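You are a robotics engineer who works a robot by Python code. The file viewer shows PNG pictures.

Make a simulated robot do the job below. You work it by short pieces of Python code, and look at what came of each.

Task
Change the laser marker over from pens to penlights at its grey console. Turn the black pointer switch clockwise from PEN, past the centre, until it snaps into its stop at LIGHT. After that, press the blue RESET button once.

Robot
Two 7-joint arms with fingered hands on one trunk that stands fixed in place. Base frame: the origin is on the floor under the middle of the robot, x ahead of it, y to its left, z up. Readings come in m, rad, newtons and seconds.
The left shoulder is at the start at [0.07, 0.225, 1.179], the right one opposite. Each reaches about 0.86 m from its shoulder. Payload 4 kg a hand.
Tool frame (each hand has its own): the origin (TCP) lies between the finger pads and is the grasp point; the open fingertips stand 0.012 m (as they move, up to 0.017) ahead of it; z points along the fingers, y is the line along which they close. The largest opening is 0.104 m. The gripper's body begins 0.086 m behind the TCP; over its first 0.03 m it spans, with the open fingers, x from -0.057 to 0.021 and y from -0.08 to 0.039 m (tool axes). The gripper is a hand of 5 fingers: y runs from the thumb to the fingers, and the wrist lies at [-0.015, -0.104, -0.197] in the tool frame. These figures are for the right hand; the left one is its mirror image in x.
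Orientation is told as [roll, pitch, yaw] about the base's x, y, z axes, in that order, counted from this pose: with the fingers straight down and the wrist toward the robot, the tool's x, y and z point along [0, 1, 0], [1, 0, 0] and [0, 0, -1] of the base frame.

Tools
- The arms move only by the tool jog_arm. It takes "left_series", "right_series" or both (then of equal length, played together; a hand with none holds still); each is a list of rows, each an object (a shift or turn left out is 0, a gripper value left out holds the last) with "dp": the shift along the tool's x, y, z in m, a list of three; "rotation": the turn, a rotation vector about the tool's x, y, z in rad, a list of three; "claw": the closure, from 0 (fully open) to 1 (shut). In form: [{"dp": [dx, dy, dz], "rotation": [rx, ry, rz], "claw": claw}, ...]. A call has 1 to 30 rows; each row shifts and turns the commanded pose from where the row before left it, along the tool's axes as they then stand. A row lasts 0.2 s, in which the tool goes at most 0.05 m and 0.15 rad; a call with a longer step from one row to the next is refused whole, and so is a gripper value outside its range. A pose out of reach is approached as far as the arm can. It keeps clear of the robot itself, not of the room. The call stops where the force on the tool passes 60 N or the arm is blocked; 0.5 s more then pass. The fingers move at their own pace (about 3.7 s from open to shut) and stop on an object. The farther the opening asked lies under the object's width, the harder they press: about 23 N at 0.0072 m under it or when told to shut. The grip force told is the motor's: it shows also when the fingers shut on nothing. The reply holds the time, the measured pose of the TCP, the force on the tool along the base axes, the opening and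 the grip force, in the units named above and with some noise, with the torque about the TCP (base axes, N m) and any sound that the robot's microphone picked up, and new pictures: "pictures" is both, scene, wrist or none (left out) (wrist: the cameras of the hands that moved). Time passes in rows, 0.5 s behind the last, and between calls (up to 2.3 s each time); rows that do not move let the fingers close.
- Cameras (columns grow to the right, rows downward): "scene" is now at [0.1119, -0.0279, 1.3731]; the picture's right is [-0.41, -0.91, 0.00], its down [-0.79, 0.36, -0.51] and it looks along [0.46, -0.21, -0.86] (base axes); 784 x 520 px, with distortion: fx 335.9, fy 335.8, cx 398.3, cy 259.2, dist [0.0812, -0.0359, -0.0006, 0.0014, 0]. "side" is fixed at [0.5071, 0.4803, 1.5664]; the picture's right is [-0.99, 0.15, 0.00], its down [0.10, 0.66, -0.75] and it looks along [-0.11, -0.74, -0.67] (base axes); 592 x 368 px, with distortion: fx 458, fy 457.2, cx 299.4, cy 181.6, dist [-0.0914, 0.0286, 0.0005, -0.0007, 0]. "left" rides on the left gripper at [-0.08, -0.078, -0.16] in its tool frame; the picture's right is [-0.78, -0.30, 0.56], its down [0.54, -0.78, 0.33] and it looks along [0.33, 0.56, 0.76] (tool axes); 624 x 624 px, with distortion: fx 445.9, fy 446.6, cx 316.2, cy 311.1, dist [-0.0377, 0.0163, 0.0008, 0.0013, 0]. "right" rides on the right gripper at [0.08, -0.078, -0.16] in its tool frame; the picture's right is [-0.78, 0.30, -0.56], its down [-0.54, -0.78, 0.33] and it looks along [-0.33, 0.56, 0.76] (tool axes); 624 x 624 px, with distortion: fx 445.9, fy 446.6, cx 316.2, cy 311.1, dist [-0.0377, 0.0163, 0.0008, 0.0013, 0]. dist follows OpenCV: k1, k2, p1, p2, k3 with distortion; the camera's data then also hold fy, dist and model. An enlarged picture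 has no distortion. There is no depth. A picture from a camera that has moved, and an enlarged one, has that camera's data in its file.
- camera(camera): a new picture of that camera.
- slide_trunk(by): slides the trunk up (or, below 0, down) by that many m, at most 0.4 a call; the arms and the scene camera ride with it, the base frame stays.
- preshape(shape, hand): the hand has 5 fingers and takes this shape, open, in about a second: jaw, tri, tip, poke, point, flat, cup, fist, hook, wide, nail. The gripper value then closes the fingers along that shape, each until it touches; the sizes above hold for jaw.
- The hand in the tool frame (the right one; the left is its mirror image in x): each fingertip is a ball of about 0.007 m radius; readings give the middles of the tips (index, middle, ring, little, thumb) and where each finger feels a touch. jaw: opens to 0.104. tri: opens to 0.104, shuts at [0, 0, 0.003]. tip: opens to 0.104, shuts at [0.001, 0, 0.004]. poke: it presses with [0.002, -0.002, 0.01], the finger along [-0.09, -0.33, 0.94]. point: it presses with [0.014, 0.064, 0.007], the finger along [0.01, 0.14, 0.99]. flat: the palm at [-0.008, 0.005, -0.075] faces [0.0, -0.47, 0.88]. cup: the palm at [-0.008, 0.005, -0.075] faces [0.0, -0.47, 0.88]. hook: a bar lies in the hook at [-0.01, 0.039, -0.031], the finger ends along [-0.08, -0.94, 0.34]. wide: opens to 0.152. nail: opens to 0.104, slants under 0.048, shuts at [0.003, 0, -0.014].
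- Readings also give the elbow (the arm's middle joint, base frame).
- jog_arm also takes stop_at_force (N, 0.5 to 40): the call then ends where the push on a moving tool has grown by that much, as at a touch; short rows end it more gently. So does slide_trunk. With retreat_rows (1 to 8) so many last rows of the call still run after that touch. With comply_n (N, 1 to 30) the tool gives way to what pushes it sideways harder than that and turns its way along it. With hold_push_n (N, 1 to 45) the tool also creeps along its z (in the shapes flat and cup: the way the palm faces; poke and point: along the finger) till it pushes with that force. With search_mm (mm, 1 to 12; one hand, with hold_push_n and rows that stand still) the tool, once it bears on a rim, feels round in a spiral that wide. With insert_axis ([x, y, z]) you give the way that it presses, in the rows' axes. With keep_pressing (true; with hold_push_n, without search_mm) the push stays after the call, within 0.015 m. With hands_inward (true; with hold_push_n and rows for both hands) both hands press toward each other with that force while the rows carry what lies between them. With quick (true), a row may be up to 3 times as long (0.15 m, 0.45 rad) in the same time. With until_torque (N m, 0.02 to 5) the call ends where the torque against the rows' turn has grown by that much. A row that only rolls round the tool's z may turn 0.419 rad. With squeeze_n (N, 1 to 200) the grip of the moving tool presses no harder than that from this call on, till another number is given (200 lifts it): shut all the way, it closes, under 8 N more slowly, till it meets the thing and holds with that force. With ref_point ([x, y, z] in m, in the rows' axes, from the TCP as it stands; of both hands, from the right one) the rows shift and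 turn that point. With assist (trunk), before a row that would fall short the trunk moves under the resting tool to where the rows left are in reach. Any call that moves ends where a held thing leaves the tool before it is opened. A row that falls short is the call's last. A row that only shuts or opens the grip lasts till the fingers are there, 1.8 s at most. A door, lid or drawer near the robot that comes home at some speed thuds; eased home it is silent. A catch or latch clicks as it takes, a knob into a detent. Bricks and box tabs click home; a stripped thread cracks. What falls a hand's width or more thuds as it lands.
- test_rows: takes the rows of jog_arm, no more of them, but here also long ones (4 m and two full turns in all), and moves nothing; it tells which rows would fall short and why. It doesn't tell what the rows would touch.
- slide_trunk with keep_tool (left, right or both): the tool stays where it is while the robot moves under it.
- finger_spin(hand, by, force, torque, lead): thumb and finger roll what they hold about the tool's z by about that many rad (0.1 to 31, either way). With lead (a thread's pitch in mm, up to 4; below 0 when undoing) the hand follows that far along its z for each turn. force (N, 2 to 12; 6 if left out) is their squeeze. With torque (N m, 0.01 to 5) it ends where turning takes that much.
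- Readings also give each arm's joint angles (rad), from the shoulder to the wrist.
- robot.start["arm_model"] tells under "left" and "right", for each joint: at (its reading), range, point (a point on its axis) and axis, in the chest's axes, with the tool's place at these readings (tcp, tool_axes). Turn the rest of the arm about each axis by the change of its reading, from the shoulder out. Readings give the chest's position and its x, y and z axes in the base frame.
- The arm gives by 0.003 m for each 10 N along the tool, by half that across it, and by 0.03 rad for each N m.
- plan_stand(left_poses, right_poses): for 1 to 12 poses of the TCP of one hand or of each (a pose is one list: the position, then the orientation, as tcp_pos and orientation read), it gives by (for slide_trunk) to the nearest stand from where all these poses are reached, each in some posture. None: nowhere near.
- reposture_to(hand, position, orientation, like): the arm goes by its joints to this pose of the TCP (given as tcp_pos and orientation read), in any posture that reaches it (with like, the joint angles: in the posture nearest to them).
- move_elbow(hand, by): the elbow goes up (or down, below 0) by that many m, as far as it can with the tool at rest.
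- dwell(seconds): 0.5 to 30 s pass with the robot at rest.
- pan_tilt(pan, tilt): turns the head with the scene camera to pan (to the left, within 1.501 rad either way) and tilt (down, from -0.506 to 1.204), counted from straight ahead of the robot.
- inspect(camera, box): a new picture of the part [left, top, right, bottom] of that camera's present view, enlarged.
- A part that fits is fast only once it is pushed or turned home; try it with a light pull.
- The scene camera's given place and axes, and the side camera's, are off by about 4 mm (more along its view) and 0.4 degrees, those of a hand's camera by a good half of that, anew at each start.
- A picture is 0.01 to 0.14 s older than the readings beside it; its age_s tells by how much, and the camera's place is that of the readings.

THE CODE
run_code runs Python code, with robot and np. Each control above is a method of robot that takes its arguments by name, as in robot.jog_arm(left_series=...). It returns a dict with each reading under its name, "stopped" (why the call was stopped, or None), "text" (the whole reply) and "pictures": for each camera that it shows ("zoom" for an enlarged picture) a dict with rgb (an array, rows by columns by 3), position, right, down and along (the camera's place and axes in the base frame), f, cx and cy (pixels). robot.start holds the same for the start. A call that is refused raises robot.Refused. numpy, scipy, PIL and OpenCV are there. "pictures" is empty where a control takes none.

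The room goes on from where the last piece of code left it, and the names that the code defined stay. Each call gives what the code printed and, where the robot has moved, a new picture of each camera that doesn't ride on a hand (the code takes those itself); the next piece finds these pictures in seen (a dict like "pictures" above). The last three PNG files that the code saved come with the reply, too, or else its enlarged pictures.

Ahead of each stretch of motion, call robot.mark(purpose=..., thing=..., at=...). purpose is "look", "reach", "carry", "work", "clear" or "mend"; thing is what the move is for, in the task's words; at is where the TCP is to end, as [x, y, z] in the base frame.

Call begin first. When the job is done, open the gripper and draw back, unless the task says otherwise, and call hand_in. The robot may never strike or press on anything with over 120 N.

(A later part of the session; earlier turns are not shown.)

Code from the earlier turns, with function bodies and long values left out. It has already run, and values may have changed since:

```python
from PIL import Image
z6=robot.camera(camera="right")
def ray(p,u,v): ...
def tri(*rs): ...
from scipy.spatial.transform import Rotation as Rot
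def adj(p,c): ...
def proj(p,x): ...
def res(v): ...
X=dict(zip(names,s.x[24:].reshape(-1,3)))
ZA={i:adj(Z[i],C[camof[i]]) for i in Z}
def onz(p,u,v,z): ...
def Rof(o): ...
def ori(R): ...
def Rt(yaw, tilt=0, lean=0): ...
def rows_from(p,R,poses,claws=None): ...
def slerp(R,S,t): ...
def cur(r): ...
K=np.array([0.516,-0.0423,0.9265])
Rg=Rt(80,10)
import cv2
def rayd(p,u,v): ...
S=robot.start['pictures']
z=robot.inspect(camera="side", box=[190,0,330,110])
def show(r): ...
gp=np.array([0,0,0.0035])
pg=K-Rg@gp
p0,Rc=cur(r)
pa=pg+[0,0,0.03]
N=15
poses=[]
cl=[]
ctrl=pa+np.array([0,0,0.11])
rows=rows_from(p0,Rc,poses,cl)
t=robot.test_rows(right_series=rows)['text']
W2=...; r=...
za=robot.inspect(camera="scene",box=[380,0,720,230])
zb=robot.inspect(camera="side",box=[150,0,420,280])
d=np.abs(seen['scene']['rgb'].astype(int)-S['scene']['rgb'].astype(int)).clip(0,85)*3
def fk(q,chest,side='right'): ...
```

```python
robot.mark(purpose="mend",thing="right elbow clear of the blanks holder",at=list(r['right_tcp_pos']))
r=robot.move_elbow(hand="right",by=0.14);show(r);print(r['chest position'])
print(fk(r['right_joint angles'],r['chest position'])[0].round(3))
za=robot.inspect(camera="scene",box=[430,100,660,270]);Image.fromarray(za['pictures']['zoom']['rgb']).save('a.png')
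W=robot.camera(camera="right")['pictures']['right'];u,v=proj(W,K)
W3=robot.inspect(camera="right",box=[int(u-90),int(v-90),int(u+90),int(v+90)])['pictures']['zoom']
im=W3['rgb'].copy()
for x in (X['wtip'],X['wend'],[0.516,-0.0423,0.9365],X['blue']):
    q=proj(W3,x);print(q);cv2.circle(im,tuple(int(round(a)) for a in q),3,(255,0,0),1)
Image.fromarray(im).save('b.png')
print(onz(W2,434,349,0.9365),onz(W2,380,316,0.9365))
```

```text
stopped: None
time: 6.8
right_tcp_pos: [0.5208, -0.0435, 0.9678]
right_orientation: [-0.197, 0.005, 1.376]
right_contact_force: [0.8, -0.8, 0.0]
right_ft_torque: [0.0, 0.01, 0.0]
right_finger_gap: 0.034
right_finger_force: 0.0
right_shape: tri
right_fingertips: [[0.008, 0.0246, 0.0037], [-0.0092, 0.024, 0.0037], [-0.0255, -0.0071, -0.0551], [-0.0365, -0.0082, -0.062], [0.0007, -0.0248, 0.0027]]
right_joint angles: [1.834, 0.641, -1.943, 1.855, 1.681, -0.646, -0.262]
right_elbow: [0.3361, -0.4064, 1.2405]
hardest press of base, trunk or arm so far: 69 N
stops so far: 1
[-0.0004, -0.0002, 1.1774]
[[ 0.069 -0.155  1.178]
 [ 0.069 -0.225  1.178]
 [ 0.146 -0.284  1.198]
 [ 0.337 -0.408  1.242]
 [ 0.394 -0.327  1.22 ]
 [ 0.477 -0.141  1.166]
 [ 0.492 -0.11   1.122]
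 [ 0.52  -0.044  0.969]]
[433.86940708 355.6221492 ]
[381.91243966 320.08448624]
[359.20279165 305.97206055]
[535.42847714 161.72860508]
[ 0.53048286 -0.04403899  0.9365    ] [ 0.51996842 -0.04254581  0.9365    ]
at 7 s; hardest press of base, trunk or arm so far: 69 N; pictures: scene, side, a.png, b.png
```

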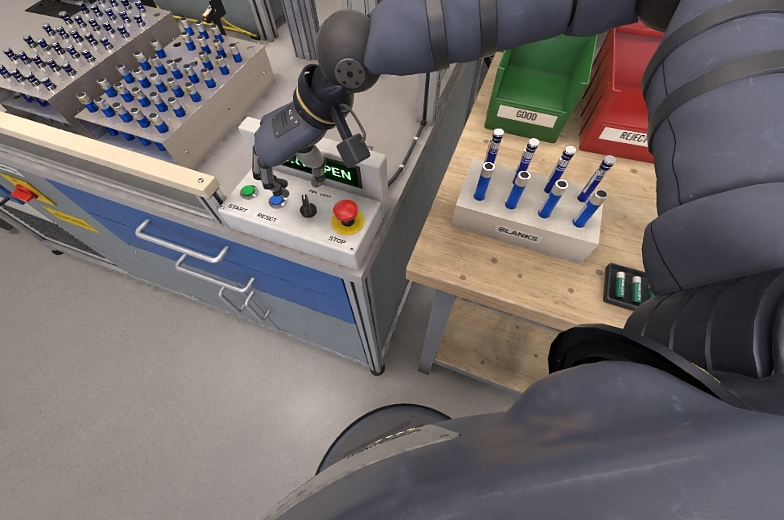

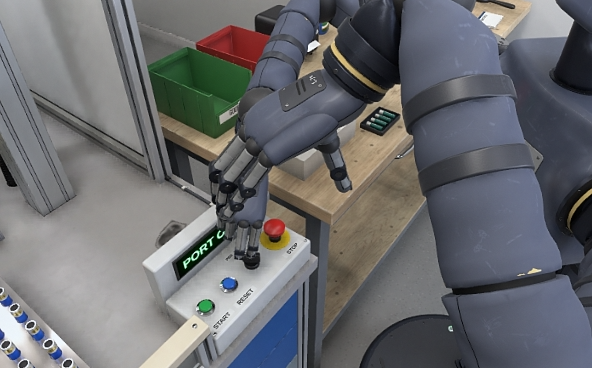

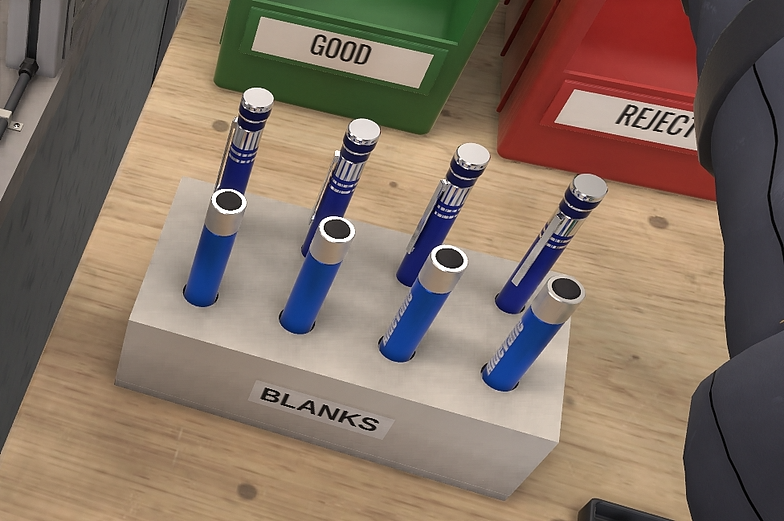

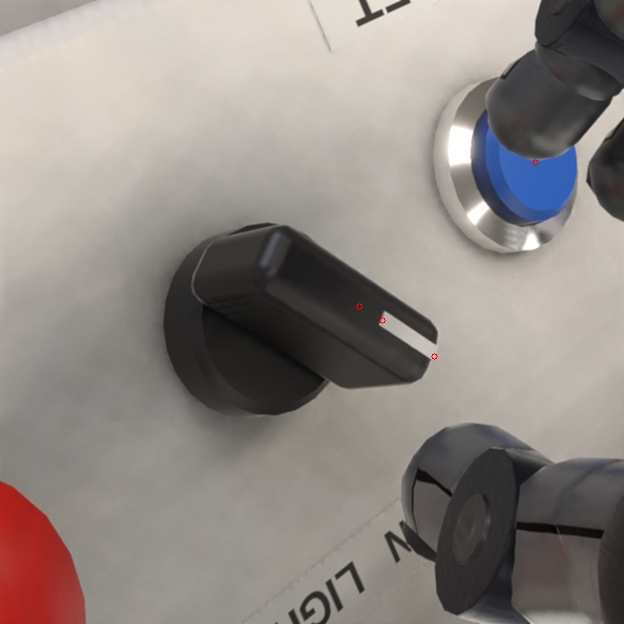

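```python
K=np.array([0.516,-0.0420,0.9262])
Y0=80.5
Rg=Rt(Y0,10);pg=K-Rg@gp
robot.mark(purpose="reach",thing="black pointer switch",at=pg.tolist())
p0,Rc=cur(r)
poses=[]
N=6
for i in range(1,N+1):
    t=i/N;s=t*t*(3-2*t);s2=min(1,t*1.7)
    p=p0+(pg-p0)*np.array([s2,s2,s]);poses.append((p,slerp(Rc,Rg,s2)))
r=robot.jog_arm(right_series=rows_from(p0,Rc,poses),stop_at_force=8,pictures="wrist");show(r)
Image.fromarray(r['pictures']['right']['rgb']).save('a.png')
p1,R1=cur(r);print('err',p1-pg,Rot.from_matrix(R1@Rg.T).as_rotvec())
if r['stopped'] is None and np.linalg.norm(p1-pg)<0.002 and r['right_elbow'][2]>1.16:
    r=robot.jog_arm(right_series=[{'claw':1.0}],squeeze_n=18,pictures="wrist");show(r)
    Image.fromarray(r['pictures']['right']['rgb']).save('b.png')
    W=r['pictures']['right'];u,v=proj(W,K)
    W3=robot.inspect(camera="right",box=[int(u-90),int(v-90),int(u+90),int(v+90)])['pictures']['zoom']
    Image.fromarray(W3['rgb']).save('c.png')
```

```text
stopped: None
time: 8.8
right_tcp_pos: [0.5166, -0.0414, 0.9291]
right_orientation: [-0.17, 0.0, 1.407]
right_contact_force: [-0.7, -0.1, -0.8]
right_ft_torque: [0.02, -0.01, -0.01]
right_finger_gap: 0.034
right_finger_force: 0.0
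right_shape: tri
right_fingertips: [[0.008, 0.0246, 0.0037], [-0.0092, 0.024, 0.0037], [-0.0255, -0.0071, -0.0551], [-0.0365, -0.0082, -0.062], [0.0007, -0.0248, 0.0027]]
right_joint angles: [1.742, 0.635, -1.948, 1.833, 1.66, -0.606, -0.318]
right_elbow: [0.3467, -0.4083, 1.2161]
right joints allow a turn about the tool's z of: [0.0, -2.793]
hardest press of base, trunk or arm so far: 69 N
stops so far: 1
err [ 0.00119943  0.00049969 -0.00054683] [0.00074366 0.00447151 0.00200995]
stopped: None
time: 10.9
right_tcp_pos: [0.5169, -0.0411, 0.929]
right_orientation: [-0.17, -0.002, 1.407]
right_contact_force: [1.4, 0.9, -0.8]
right_mean force: [0.09, 0.45, 0.19]
right_ft_torque: [0.05, -0.01, -0.08]
right_finger_gap: 0.0051
right_finger_force: 18.3
right_shape: tri
right_fingertips: [[0.0102, 0.0099, 0.0036], [-0.0088, 0.0089, 0.0027], [-0.0254, -0.0072, -0.0603], [-0.0358, -0.0072, -0.0663], [0.0007, -0.011, 0.0014]]
right_touch: [[0.0102, 0.0045, 0.0047], [-0.0088, 0.0039, 0.0025], -, -, [0.0005, -0.006, 0.0022]]
right_joint angles: [1.74, 0.635, -1.95, 1.833, 1.658, -0.604, -0.316]
right_elbow: [0.3467, -0.4083, 1.2161]
right joints allow a turn about the tool's z of: [0.0, -2.793]
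hardest press of base, trunk or arm so far: 69 N
stops so far: 1
at 11 s; hardest press of base, trunk or arm so far: 69 N; pictures: scene, side, a.png, b.png, c.png
```

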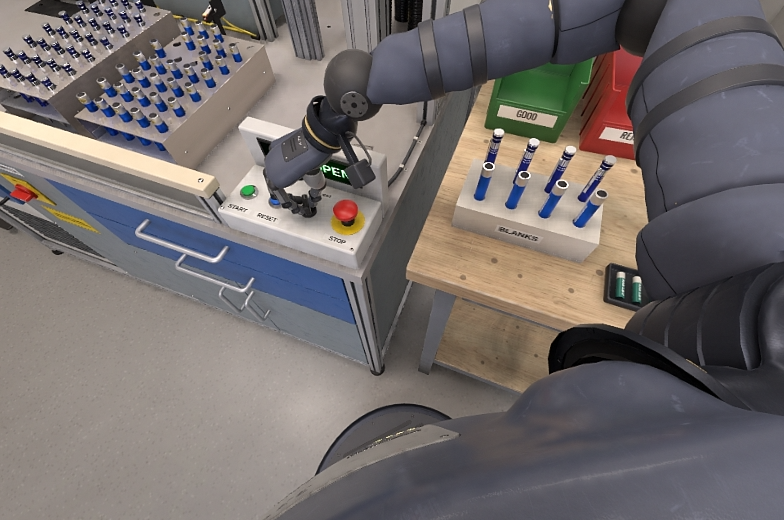

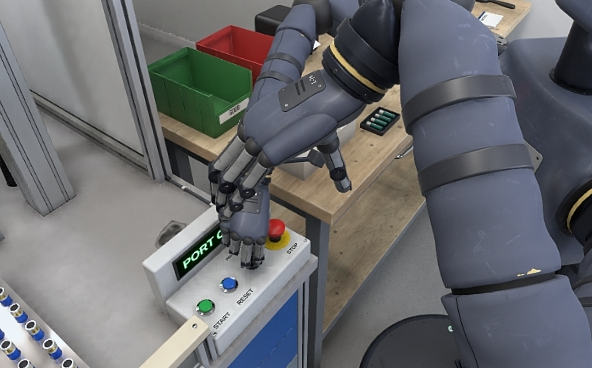

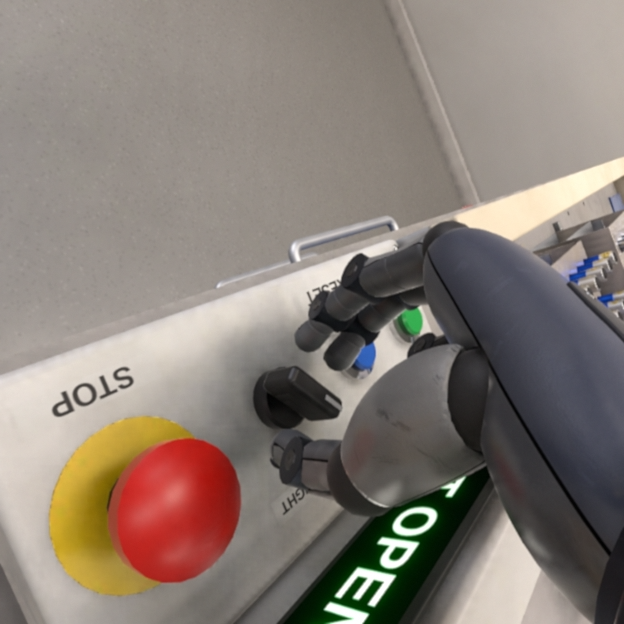

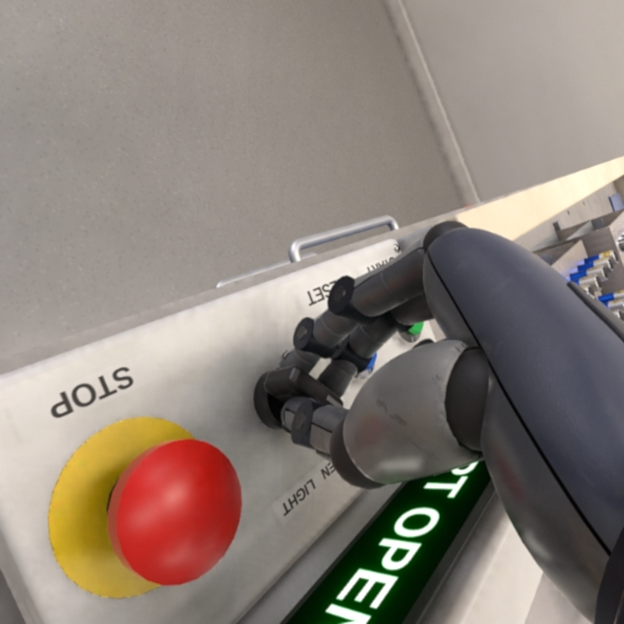

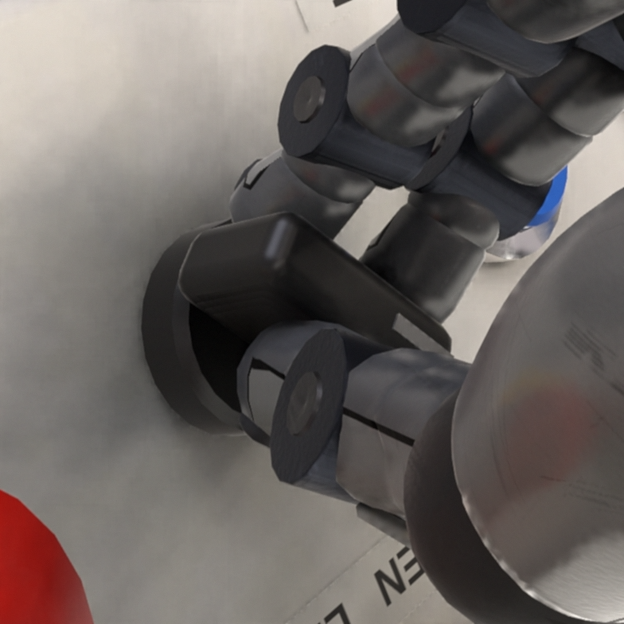

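```python
p1,R1=cur(r)
def turnposes(p,R,angs,c):
    out=[]
    for a in angs:
        Q=Rot.from_euler('z',-a,degrees=True).as_matrix();out.append((c+Q@(p-c),Q@R))
    return out
Kc=p1+R1@np.array([0.0010,-0.0008,0.0035]);print(Kc)
ps=turnposes(p1,R1,np.arange(4,85,4),Kc)
print(robot.test_rows(right_series=rows_from(p1,R1,ps))['text'])
def ikpath(q,chest,ps):
    q=np.array(q,float);out=[]
    for p,R in ps:
        for it in range(20):
            P,T,Ax=fk(q,chest)
            e=np.r_[p-P[-1],Rot.from_matrix(R@T.T).as_rotvec()]
            J=np.array([np.r_[np.cross(Ax[j],P[-1]-P[j]),Ax[j]] for j in range(7)]).T
            q+=0.5*np.linalg.pinv(J)@e
        out.append((q.copy(),P[3].copy(),P[5].copy()))
    return out
for o in ikpath(r['right_joint angles'],r['chest position'],ps)[::2]:print(*[x.round(3) for x in o])
```

```text
[ 0.51638255 -0.04181799  0.92537968]
every row is in reach
right fingertips at the last pose, as now bent (base frame): [[0.525, -0.035, 0.924], [0.525, -0.053, 0.928], [0.508, -0.057, 0.994], [0.508, -0.067, 1.001], [0.505, -0.042, 0.928]]
[ 1.761  0.626 -1.976  1.851  1.571 -0.584 -0.166] [ 0.344 -0.404  1.223] [ 0.475 -0.139  1.126]
[ 1.787  0.614 -2.005  1.896  1.365 -0.592  0.158] [ 0.345 -0.401  1.23 ] [ 0.462 -0.132  1.126]
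[ 1.78   0.606 -1.992  1.934  1.183 -0.662  0.442] [ 0.347 -0.398  1.228] [ 0.449 -0.124  1.126]
[ 1.762  0.593 -1.967  1.964  1.052 -0.763  0.672] [ 0.35  -0.395  1.224] [ 0.439 -0.113  1.126]
[ 1.746  0.571 -1.944  1.984  0.965 -0.874  0.865] [ 0.354 -0.388  1.22 ] [ 0.43  -0.102  1.126]
[ 1.733  0.541 -1.926  1.995  0.913 -0.988  1.032] [ 0.359 -0.379  1.218] [ 0.422 -0.089  1.126]
[ 1.724  0.504 -1.912  1.995  0.887 -1.101  1.181] [ 0.365 -0.368  1.216] [ 0.416 -0.076  1.126]
[ 1.716  0.464 -1.901  1.985  0.884 -1.211  1.316] [ 0.371 -0.356  1.215] [ 0.413 -0.061  1.126]
[ 1.709  0.42  -1.89   1.966  0.896 -1.315  1.44 ] [ 0.377 -0.343  1.214] [ 0.411 -0.047  1.126]
[ 1.701  0.376 -1.878  1.937  0.921 -1.413  1.555] [ 0.382 -0.329  1.212] [ 0.411 -0.032  1.126]
[ 1.692  0.333 -1.866  1.9    0.956 -1.505  1.663] [ 0.386 -0.315  1.21 ] [ 0.414 -0.017  1.126]
at 11 s; hardest press of base, trunk or arm so far: 69 N; pictures: scene, side
```

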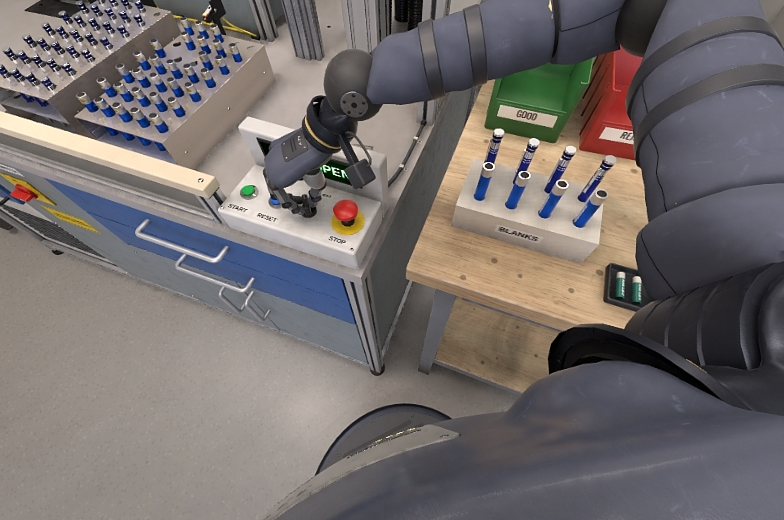

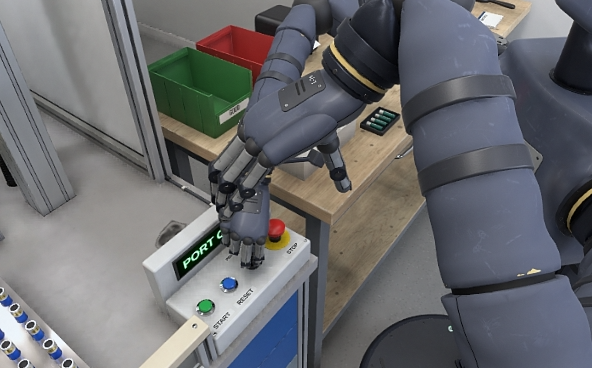

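```python
Kc=np.array([0.5162,-0.0419,0.9254])
steps=[2,3]+[4]*14+[3,3,2,2,1]
ps=turnposes(p1,R1,np.cumsum(steps),Kc);print(sum(steps))
robot.mark(purpose="work",thing="black pointer switch",at=ps[-1][0].tolist())
r=robot.jog_arm(right_series=rows_from(p1,R1,ps),until_torque=0.6,stop_at_force=15,pictures="wrist");show(r)
W=r['pictures']['right'];Image.fromarray(W['rgb']).save('a.png');u,v=proj(W,K)
W3=robot.inspect(camera="right",box=[int(u-90),int(v-90),int(u+90),int(v+90)])['pictures']['zoom']
Image.fromarray(W3['rgb']).save('b.png')
zb=robot.inspect(camera="side", box=[160,185,320,335]);Image.fromarray(zb['pictures']['zoom']['rgb']).save('c.png')
```

```text
72
stopped: None
time: 15.6
right_tcp_pos: [0.5168, -0.0416, 0.9287]
right_orientation: [-0.173, -0.004, 0.145]
right_contact_force: [1.9, 2.8, 0.1]
right_ft_torque: [-0.01, -0.02, 0.01]
right_finger_gap: 0.0041
right_finger_force: 18.0
right_shape: tri
right_fingertips: [[0.0096, 0.0077, 0.0043], [-0.0088, 0.0089, 0.0027], [-0.026, -0.0038, -0.0657], [-0.0371, -0.0047, -0.0713], [0.0011, -0.0118, 0.0031]]
right_touch: [[0.0096, 0.0037, 0.0039], [-0.0095, 0.0043, 0.0034], -, -, [0.0007, -0.0057, 0.0028]]
right_joint angles: [1.71, 0.396, -1.892, 1.955, 0.908, -1.365, 1.508]
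right_elbow: [0.3788, -0.3352, 1.2152]
right joints allow a turn about the tool's z of: [1.92, -3.84]
heard: click
hardest press of base, trunk or arm so far: 69 N
stops so far: 1
at 16 s; hardest press of base, trunk or arm so far: 69 N; pictures: scene, side, a.png, b.png, c.png
```

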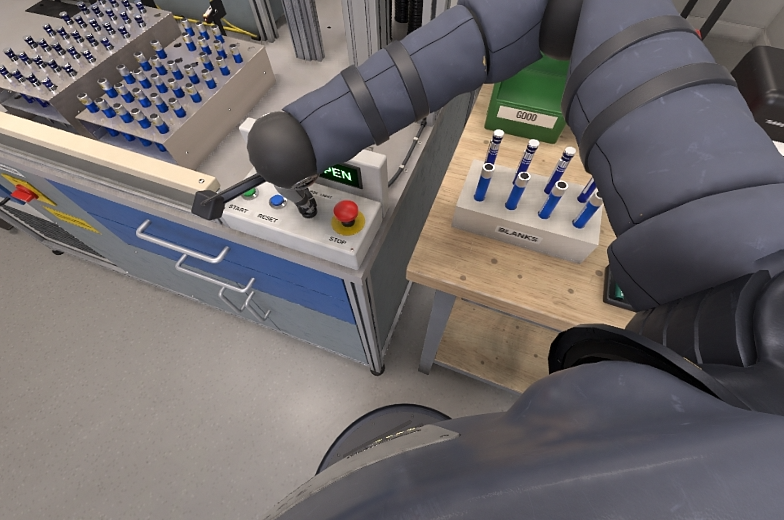

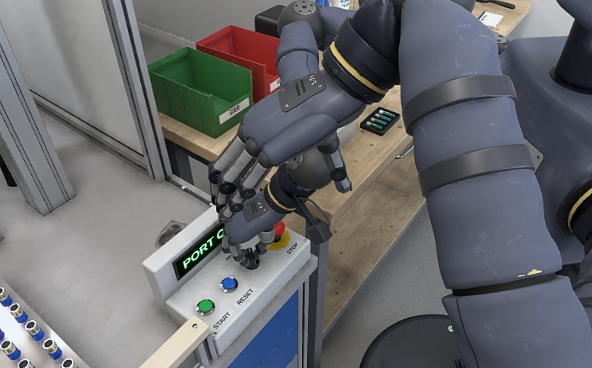

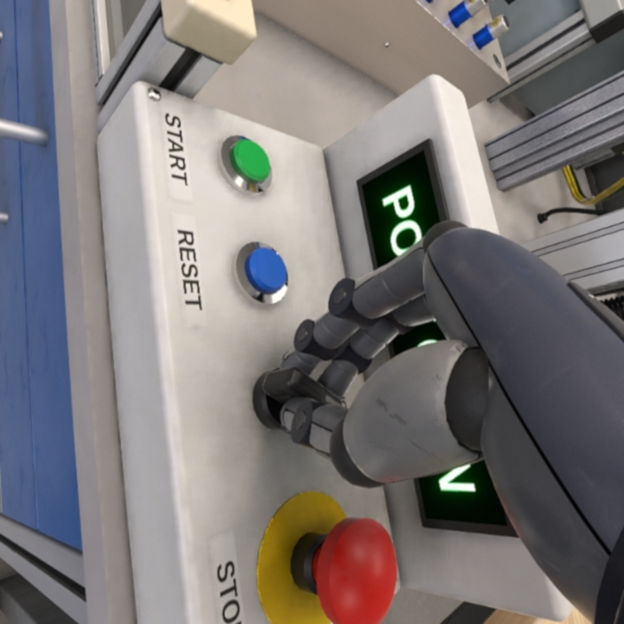

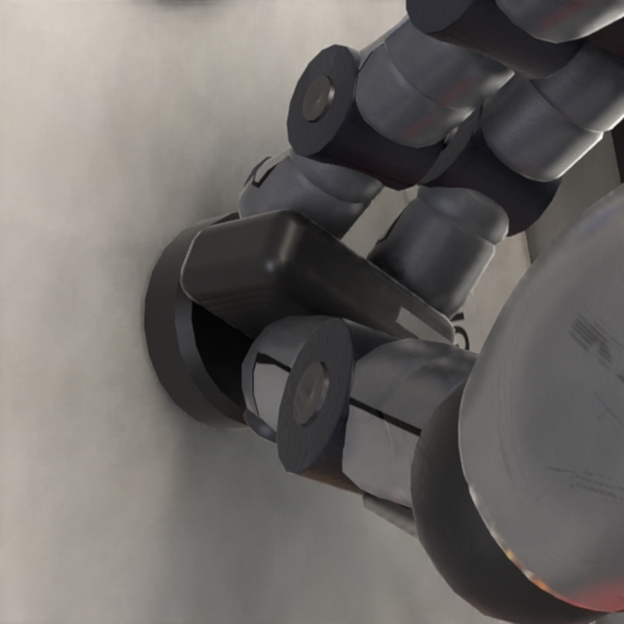

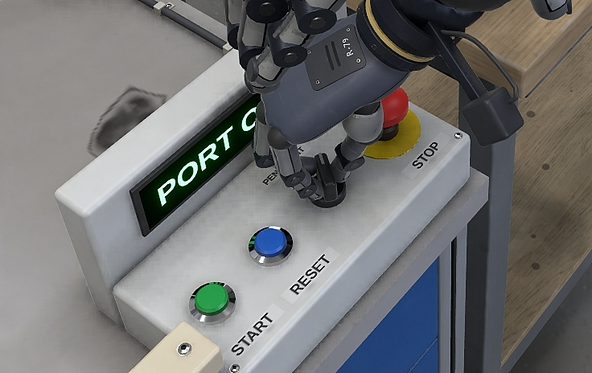

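```python
a=onz(W3,398,314,0.9365);b=onz(W3,448,345,0.9365);print(a,b,np.degrees(np.arctan2(*(b-np.r_[Kc[:2],0])[[1,0]])))
Wb=robot.inspect(camera="right",box=[212,222,312,322])['pictures']['zoom'];Image.fromarray(Wb['rgb']).save('c.png')
p1,R1=cur(r)
ps=turnposes(p1,R1,np.arange(1,9)*1.25,Kc)
r=robot.jog_arm(right_series=rows_from(p1,R1,ps),until_torque=0.15,stop_at_force=10,pictures="wrist");show(r)
W=r['pictures']['right'];Image.fromarray(W['rgb']).save('a.png');u,v=proj(W,K)
W4=robot.inspect(camera="right",box=[int(u-90),int(v-90),int(u+90),int(v+90)])['pictures']['zoom']
Image.fromarray(W4['rgb']).save('b.png')
```

```text
[ 0.51761056 -0.04649053  0.9365    ] [ 0.51967192 -0.05549407  0.9365    ] -75.67294496370504
stopped: None
time: 17.6
right_tcp_pos: [0.5167, -0.0417, 0.9287]
right_orientation: [-0.171, -0.002, -0.022]
right_contact_force: [2.9, 0.4, 1.0]
right_ft_torque: [-0.05, -0.05, 0.07]
right_finger_gap: 0.0036
right_finger_force: 17.6
right_shape: tri
right_fingertips: [[0.0112, 0.0071, 0.0041], [-0.0084, 0.0095, 0.0037], [-0.026, -0.0038, -0.0657], [-0.0371, -0.0047, -0.0713], [-0.0002, -0.0106, 0.0022]]
right_touch: [[0.009, 0.0019, 0.0042], [-0.0076, 0.0053, 0.0038], -, -, [0.0009, -0.0065, 0.0025]]
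right_joint angles: [1.709, 0.342, -1.885, 1.915, 0.953, -1.473, 1.646]
right_elbow: [0.3844, -0.319, 1.2165]
right joints allow a turn about the tool's z of: [1.745, -4.014]
hardest press of base, trunk or arm so far: 69 N
stops so far: 1
at 18 s; hardest press of base, trunk or arm so far: 69 N; pictures: scene, side, c.png, a.png, b.png
```

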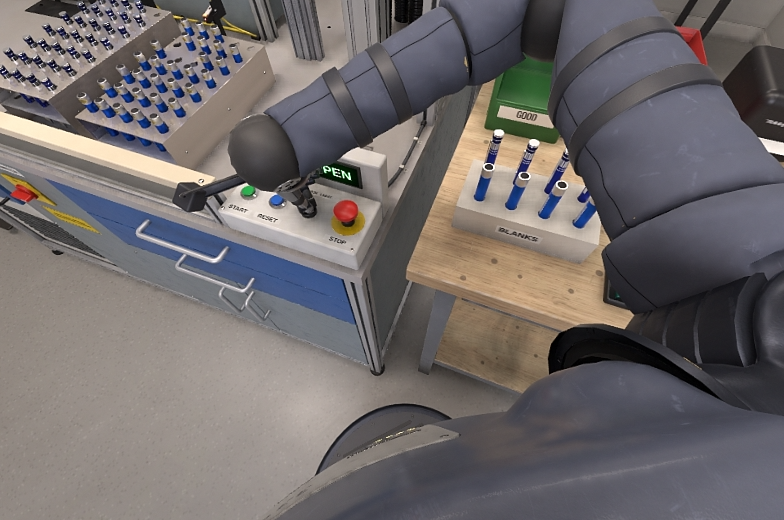

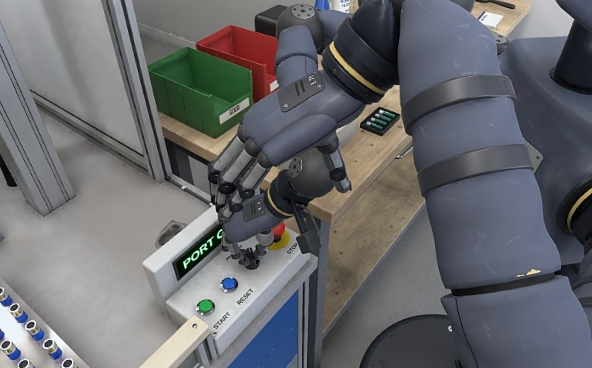

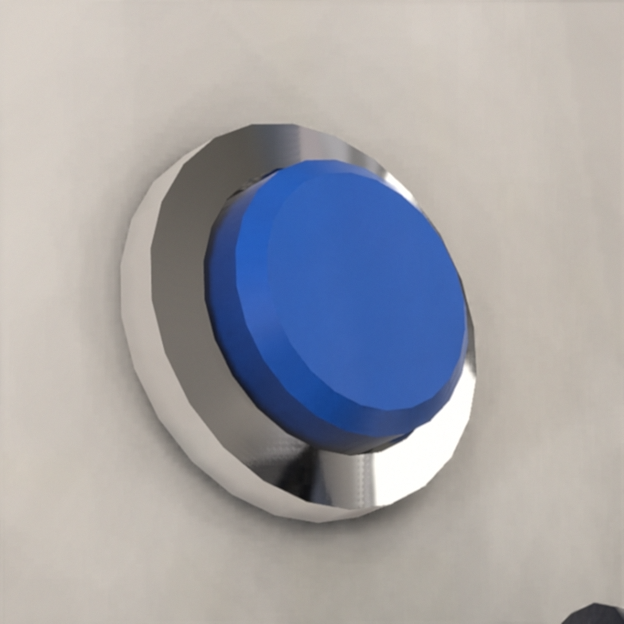

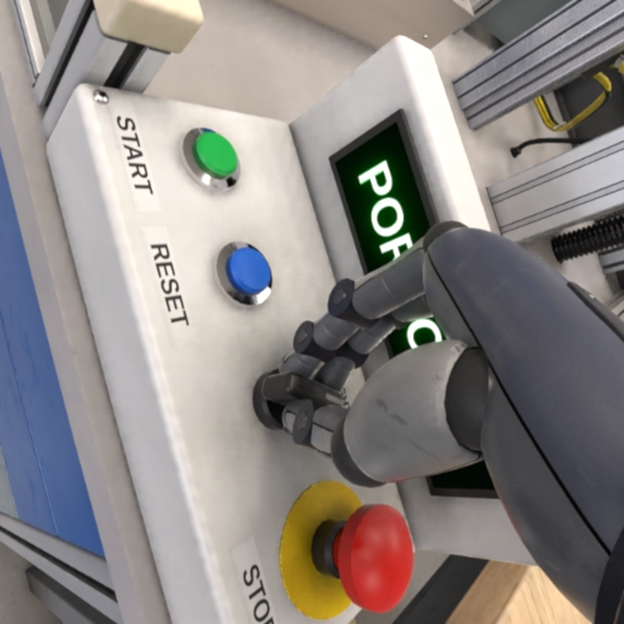

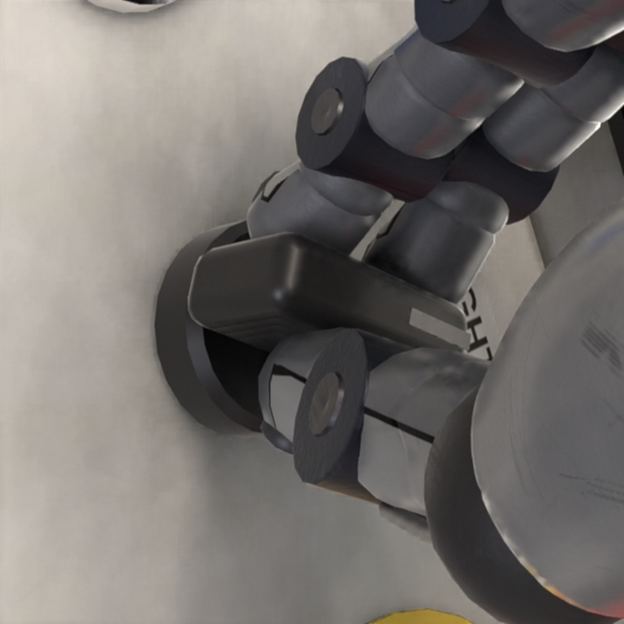

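```python
a=onz(W4,411,316,0.9365);b=onz(W4,466,340,0.9365);print(a,b,np.degrees(np.arctan2(*(b-np.r_[Kc[:2],0])[[1,0]])),np.degrees(np.arctan2(*(b-a)[[1,0]])))
print('blue',onz(Wb,367,290,0.917))
print('blue tri',tri(ray(Wb,367,290),ray(ZA[8],451,370),ray(ZA[4],175.5,272.5),ray(ZA[1],268,215)))
zb=robot.inspect(camera="side", box=[215,235,285,300]);p=zb['pictures']['zoom'];Image.fromarray(p['rgb']).resize((1184,746),Image.LANCZOS).save('a.png')
```

```text
[ 0.51771369 -0.04838738  0.9365    ] [ 0.51953079 -0.05819362  0.9365    ] -78.44660730780298 -79.50215510695992
blue [ 5.60366441e-01 -9.56240875e-05  9.17000000e-01]
blue tri (array([5.58790946e-01, 1.41302166e-04, 9.17584822e-01]), [np.float64(0.0008118174059885648), np.float64(0.0002962212379674681), np.float64(0.0003312227353881634), np.float64(0.0005735794011633216)])
at 18 s; hardest press of base, trunk or arm so far: 69 N; pictures: a.png
```

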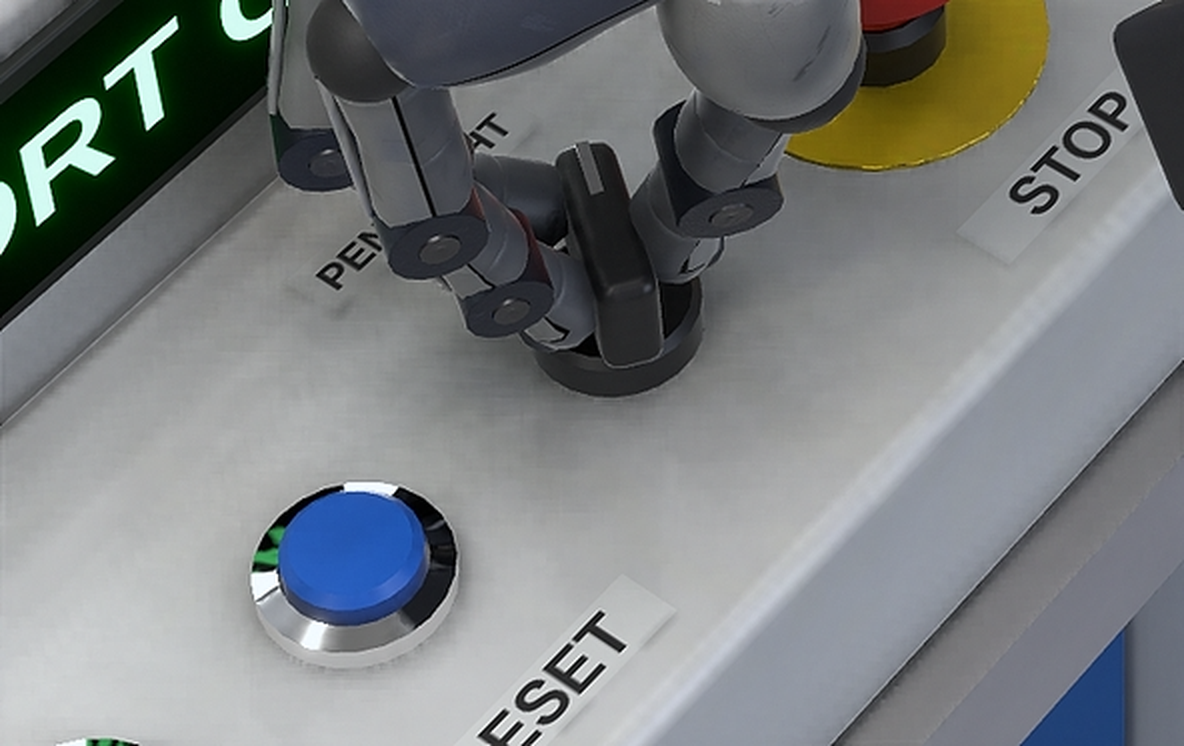

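```python
p1,R1=cur(r)
Bp=np.array([0.5592,0.0,0.9174])
Rp=Rt(0,5,-6);tipo=np.array([0.002,-0.002,0.003])
pc=Bp+np.array([0,0,0.007])-Rp@tipo   # TCP at first touch
ph=pc+[0,0,0.035]
print(pc,ph)
robot.mark(purpose="clear",thing="black pointer switch",at=(p1+[0,0,0.032]).tolist())
poses=[(p1,R1)]+[(p1+[0,0,h],R1) for h in (0.006,0.018,0.030)]
rows=rows_from(p1,R1,poses,[0.72,None,None,None]);rows[0]={'claw':0.72}
r=robot.jog_arm(right_series=rows);show(r)
if r['stopped'] is None:
    robot.mark(purpose="reach",thing="blue RESET button",at=pc.tolist())
    p2,R2=cur(r);poses=[]
    for i in range(1,6):
        t=i/5;s=t*t*(3-2*t);poses.append((p2+(ph-p2)*s+[0,0,0.004*np.sin(np.pi*t)],slerp(R2,Rp,s)))
    r=robot.jog_arm(right_series=rows_from(p2,R2,poses));show(r)
    if r['stopped'] is None:
        r=robot.preshape(shape="poke",hand="right");show(r)
W=robot.camera(camera="right")['pictures']['right'];Image.fromarray(W['rgb']).save('a.png')
zb=robot.inspect(camera="side", box=[195,215,305,320]);p=zb['pictures']['zoom'];Image.fromarray(p['rgb']).resize((1184,746),Image.LANCZOS).save('b.png')
u,v=proj(W,K);print(u,v)
W5=robot.inspect(camera="right",box=[max(0,int(u-90)),min(444,int(v-90)),max(180,int(u+90)),min(624,int(v+90))])['pictures']['zoom'];Image.fromarray(W5['rgb']).save('c.png')
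```

```text
[ 0.56087546 -0.00171413  0.92775479] [ 0.56087546 -0.00171413  0.96275479]
stopped: None
time: 19.7
right_tcp_pos: [0.5158, -0.0413, 0.9591]
right_orientation: [-0.171, -0.001, -0.024]
right_contact_force: [-0.4, 0.4, 0.1]
right_ft_torque: [-0.01, 0.01, 0.0]
right_finger_gap: 0.0284
right_finger_force: 0.0
right_shape: tri
right_fingertips: [[0.0095, 0.0203, 0.0035], [-0.0097, 0.0208, 0.0039], [-0.0254, -0.007, -0.0555], [-0.0364, -0.0091, -0.0619], [0.0006, -0.0216, 0.0029]]
right_joint angles: [1.751, 0.353, -1.834, 1.925, 1.014, -1.508, 1.611]
right_elbow: [0.3801, -0.3217, 1.2309]
right joints allow a turn about the tool's z of: [2.094, -4.014]
hardest press of base, trunk or arm so far: 69 N
stops so far: 1
stopped: None
time: 20.9
right_tcp_pos: [0.5622, -0.003, 0.962]
right_orientation: [-0.094, -0.103, 0.008]
right_contact_force: [-0.6, -0.5, 0.0]
right_ft_torque: [0.02, 0.03, 0.01]
right_finger_gap: 0.0284
right_finger_force: 0.0
right_shape: tri
right_fingertips: [[0.0095, 0.0203, 0.0035], [-0.0097, 0.0208, 0.0039], [-0.0254, -0.007, -0.0555], [-0.0364, -0.0091, -0.0619], [0.0006, -0.0216, 0.0029]]
right_joint angles: [1.723, 0.284, -1.834, 1.792, 0.901, -1.396, 1.607]
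right_elbow: [0.389, -0.3005, 1.2214]
right joints allow a turn about the tool's z of: [2.094, -3.665]
hardest press of base, trunk or arm so far: 69 N
stops so far: 1
stopped: None
time: 22.5
right_tcp_pos: [0.5613, -0.0041, 0.9628]
right_orientation: [-0.089, -0.108, 0.006]
right_contact_force: [0.2, 0.0, 0.3]
right_ft_torque: [0.0, -0.02, 0.0]
right_finger_gap: 0.0
right_finger_force: 0.0
right_shape: poke
right_fingertips: [[0.0021, 0.0044, 0.0035], [-0.0091, -0.0034, -0.0449], [-0.0263, -0.0072, -0.0523], [-0.0381, -0.009, -0.0563], [0.0108, 0.0011, -0.0387]]
right_joint angles: [1.723, 0.288, -1.834, 1.798, 0.894, -1.396, 1.614]
right_elbow: [0.3908, -0.3006, 1.2229]
hardest press of base, trunk or arm so far: 69 N
stops so far: 1
291.42970534543315 540.5694104892788
at 23 s; hardest press of base, trunk or arm so far: 69 N; pictures: scene, side, a.png, b.png, c.png
```

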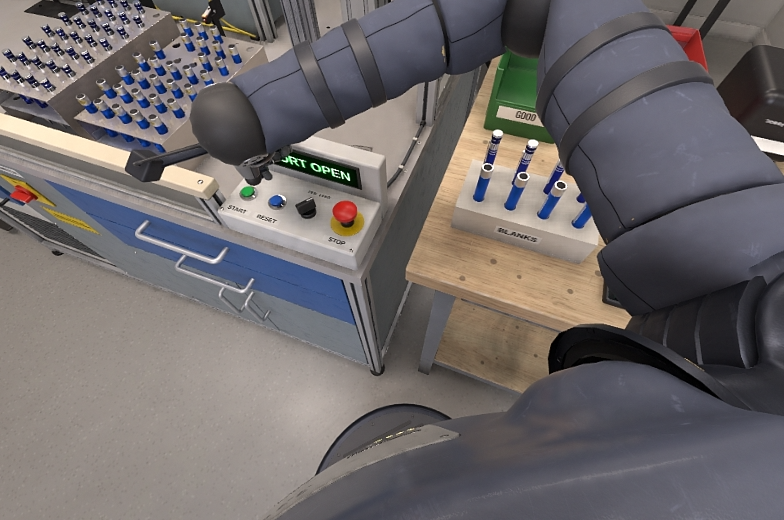

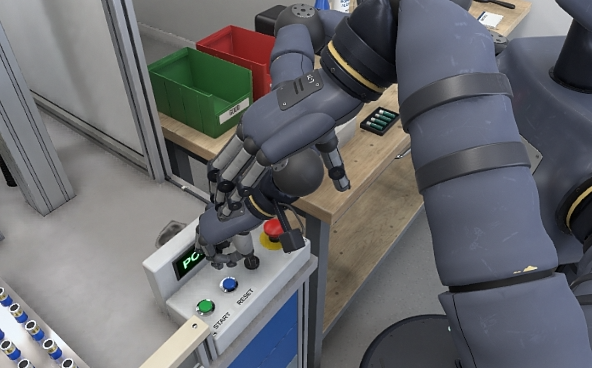

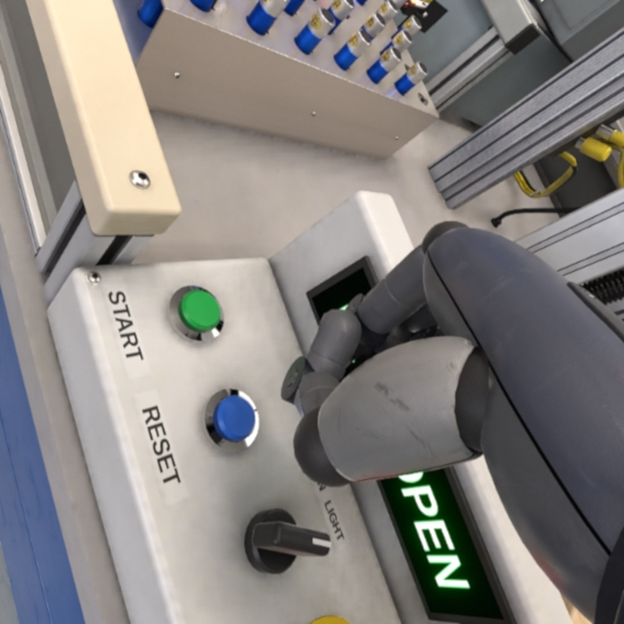

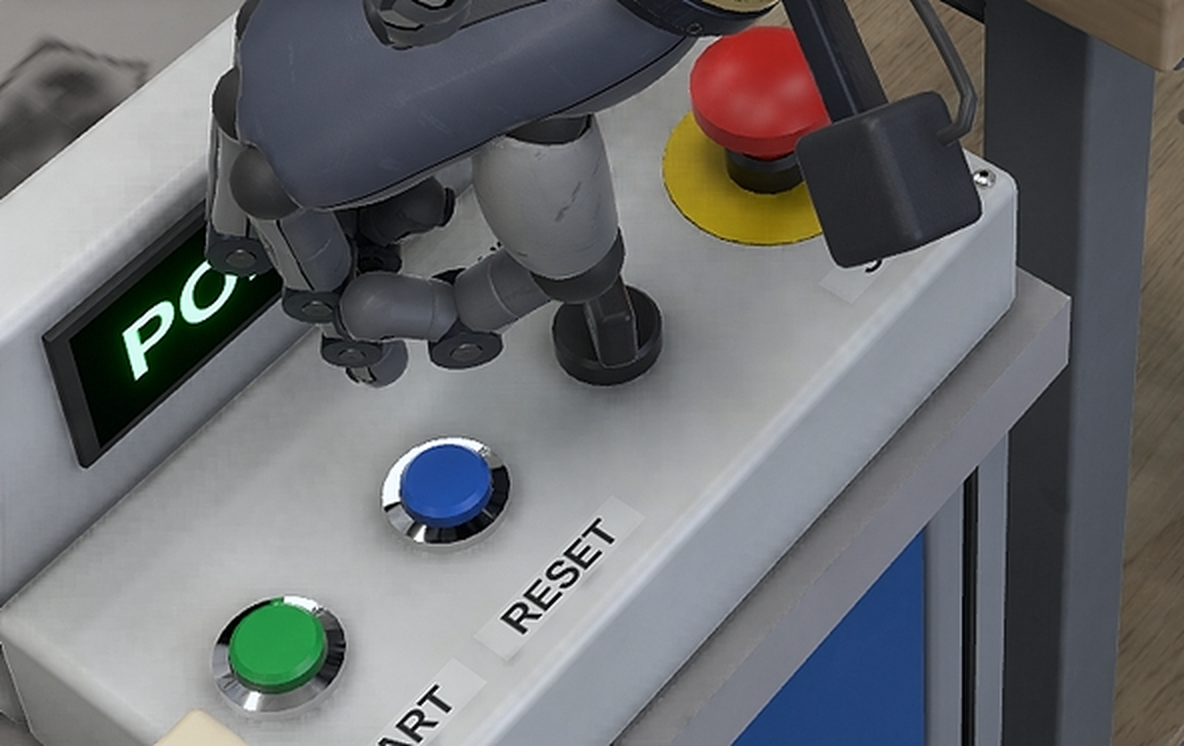

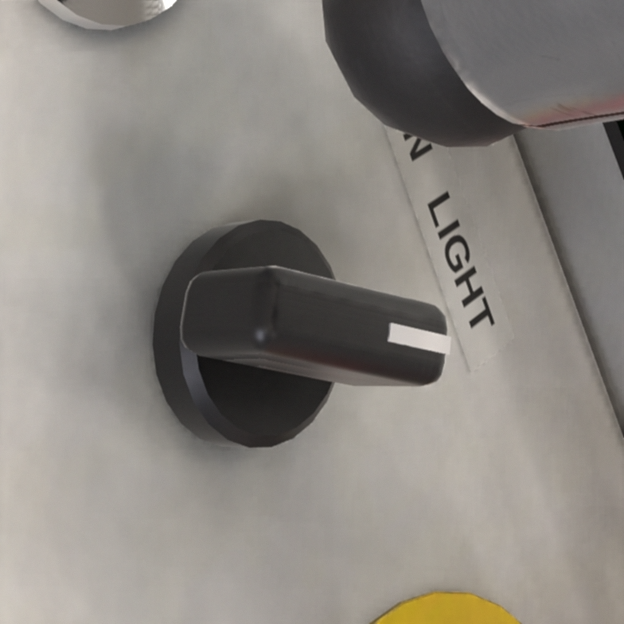

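```python
a=onz(W5,389,333,0.9365);b=onz(W5,450,345,0.9365);print('pointer',a,b,np.degrees(np.arctan2(*(b-a)[[1,0]])))
o,d=rayd(W,236,417);print('blue now',o+d*(0.9174-o[2])/d[2], r['chest position'])
rr=robot.camera(camera="right")
if 'right_tcp_pos' in rr: r=rr;print(r['right_tcp_pos'],r['right_orientation'],r['right_fingertips'])
p1,R1=cur(r)
tipo=np.array(r['right_fingertips'][0])
pc=Bp+np.array([0,0,0.007])-R1@tipo;print('pc',pc)
robot.mark(purpose="work",thing="blue RESET button",at=(pc-[0,0,0.004]).tolist())
hs=[0.031,0.026,0.021,0.016,0.011,0.007,0.004,0.002,0.0005,-0.001,-0.0025,-0.004,-0.0055,-0.007,-0.0085,-0.010,-0.0115]
poses=[]
for i,h in enumerate(hs):
    s=min(1,(i+1)/5);p=p1+(pc-p1)*s;p[2]=pc[2]+h;poses.append((p,R1))
r=robot.jog_arm(right_series=rows_from(p1,R1,poses),stop_at_force=11);show(r)
rp=r
p2,R2=cur(r);print('tip bottom',p2+R2@np.array(r['right_fingertips'][0])-[0,0,0.007])
zb=robot.inspect(camera="side", box=[200,255,270,305]);p=zb['pictures']['zoom'];Image.fromarray(p['rgb']).resize((1184,746),Image.LANCZOS).save('a.png')
robot.mark(purpose="clear",thing="blue RESET button",at=(p2+[0,0,0.045]).tolist())
r=robot.jog_arm(right_series=rows_from(p2,R2,[(p2+[0,0,h],R2) for h in (0.008,0.026,0.045)]),pictures="wrist");show(r)
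Image.fromarray(r['pictures']['right']['rgb']).save('b.png')
zb=robot.inspect(camera="side", box=[200,255,270,305]);p=zb['pictures']['zoom'];Image.fromarray(p['rgb']).resize((1184,746),Image.LANCZOS).save('c.png')
```

```text
pointer [ 0.51636906 -0.04611423  0.9365    ] [ 0.51844448 -0.05671848  0.9365    ] -78.9262532101179
blue now [0.55757355 0.00199308 0.9174    ] [0.0002, -0.0, 1.1787]
pc [ 0.55444051 -0.00180919  0.92757713]
stopped: None
time: 26.1
right_tcp_pos: [0.5538, -0.0004, 0.9227]
right_orientation: [-0.088, -0.115, 0.004]
right_contact_force: [0.8, -0.3, 9.8]
right_ft_torque: [0.04, -0.07, -0.01]
right_finger_gap: 0.0
right_finger_force: 0.0
right_shape: poke
right_fingertips: [[0.0021, 0.0002, 0.0027], [-0.0088, -0.0041, -0.0477], [-0.0251, -0.0065, -0.0546], [-0.0368, -0.0088, -0.0618], [0.0061, -0.0029, -0.0412]]
right_touch: [[0.0051, 0.0038, 0.0107], -, -, -, -]
right_joint angles: [1.658, 0.265, -1.89, 1.796, 0.808, -1.377, 1.689]
right_elbow: [0.3962, -0.2937, 1.1995]
right joints allow a turn about the tool's z of: [1.92, -1.047]
heard: click
hardest press of base, trunk or arm so far: 69 N
stops so far: 1
tip bottom [0.55432105 0.00145668 0.91286782]
stopped: None
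time: 27.2
right_tcp_pos: [0.5517, -0.0006, 0.9604]
right_orientation: [-0.088, -0.106, 0.005]
right_contact_force: [0.4, 0.1, -0.1]
right_ft_torque: [0.01, -0.02, -0.03]
right_finger_gap: 0.0
right_finger_force: 0.0
right_shape: poke
right_fingertips: [[0.0015, 0.0008, 0.0028], [-0.0088, -0.0041, -0.0477], [-0.0251, -0.0065, -0.0546], [-0.0368, -0.0088, -0.0618], [0.0061, -0.0029, -0.0412]]
right_joint angles: [1.728, 0.279, -1.843, 1.82, 0.895, -1.408, 1.646]
right_elbow: [0.3889, -0.2969, 1.2228]
right joints allow a turn about the tool's z of: [1.92, -3.84]
hardest press of base, trunk or arm so far: 69 N
stops so far: 1
at 27 s; hardest press of base, trunk or arm so far: 69 N; pictures: scene, side, a.png, b.png, c.png
```

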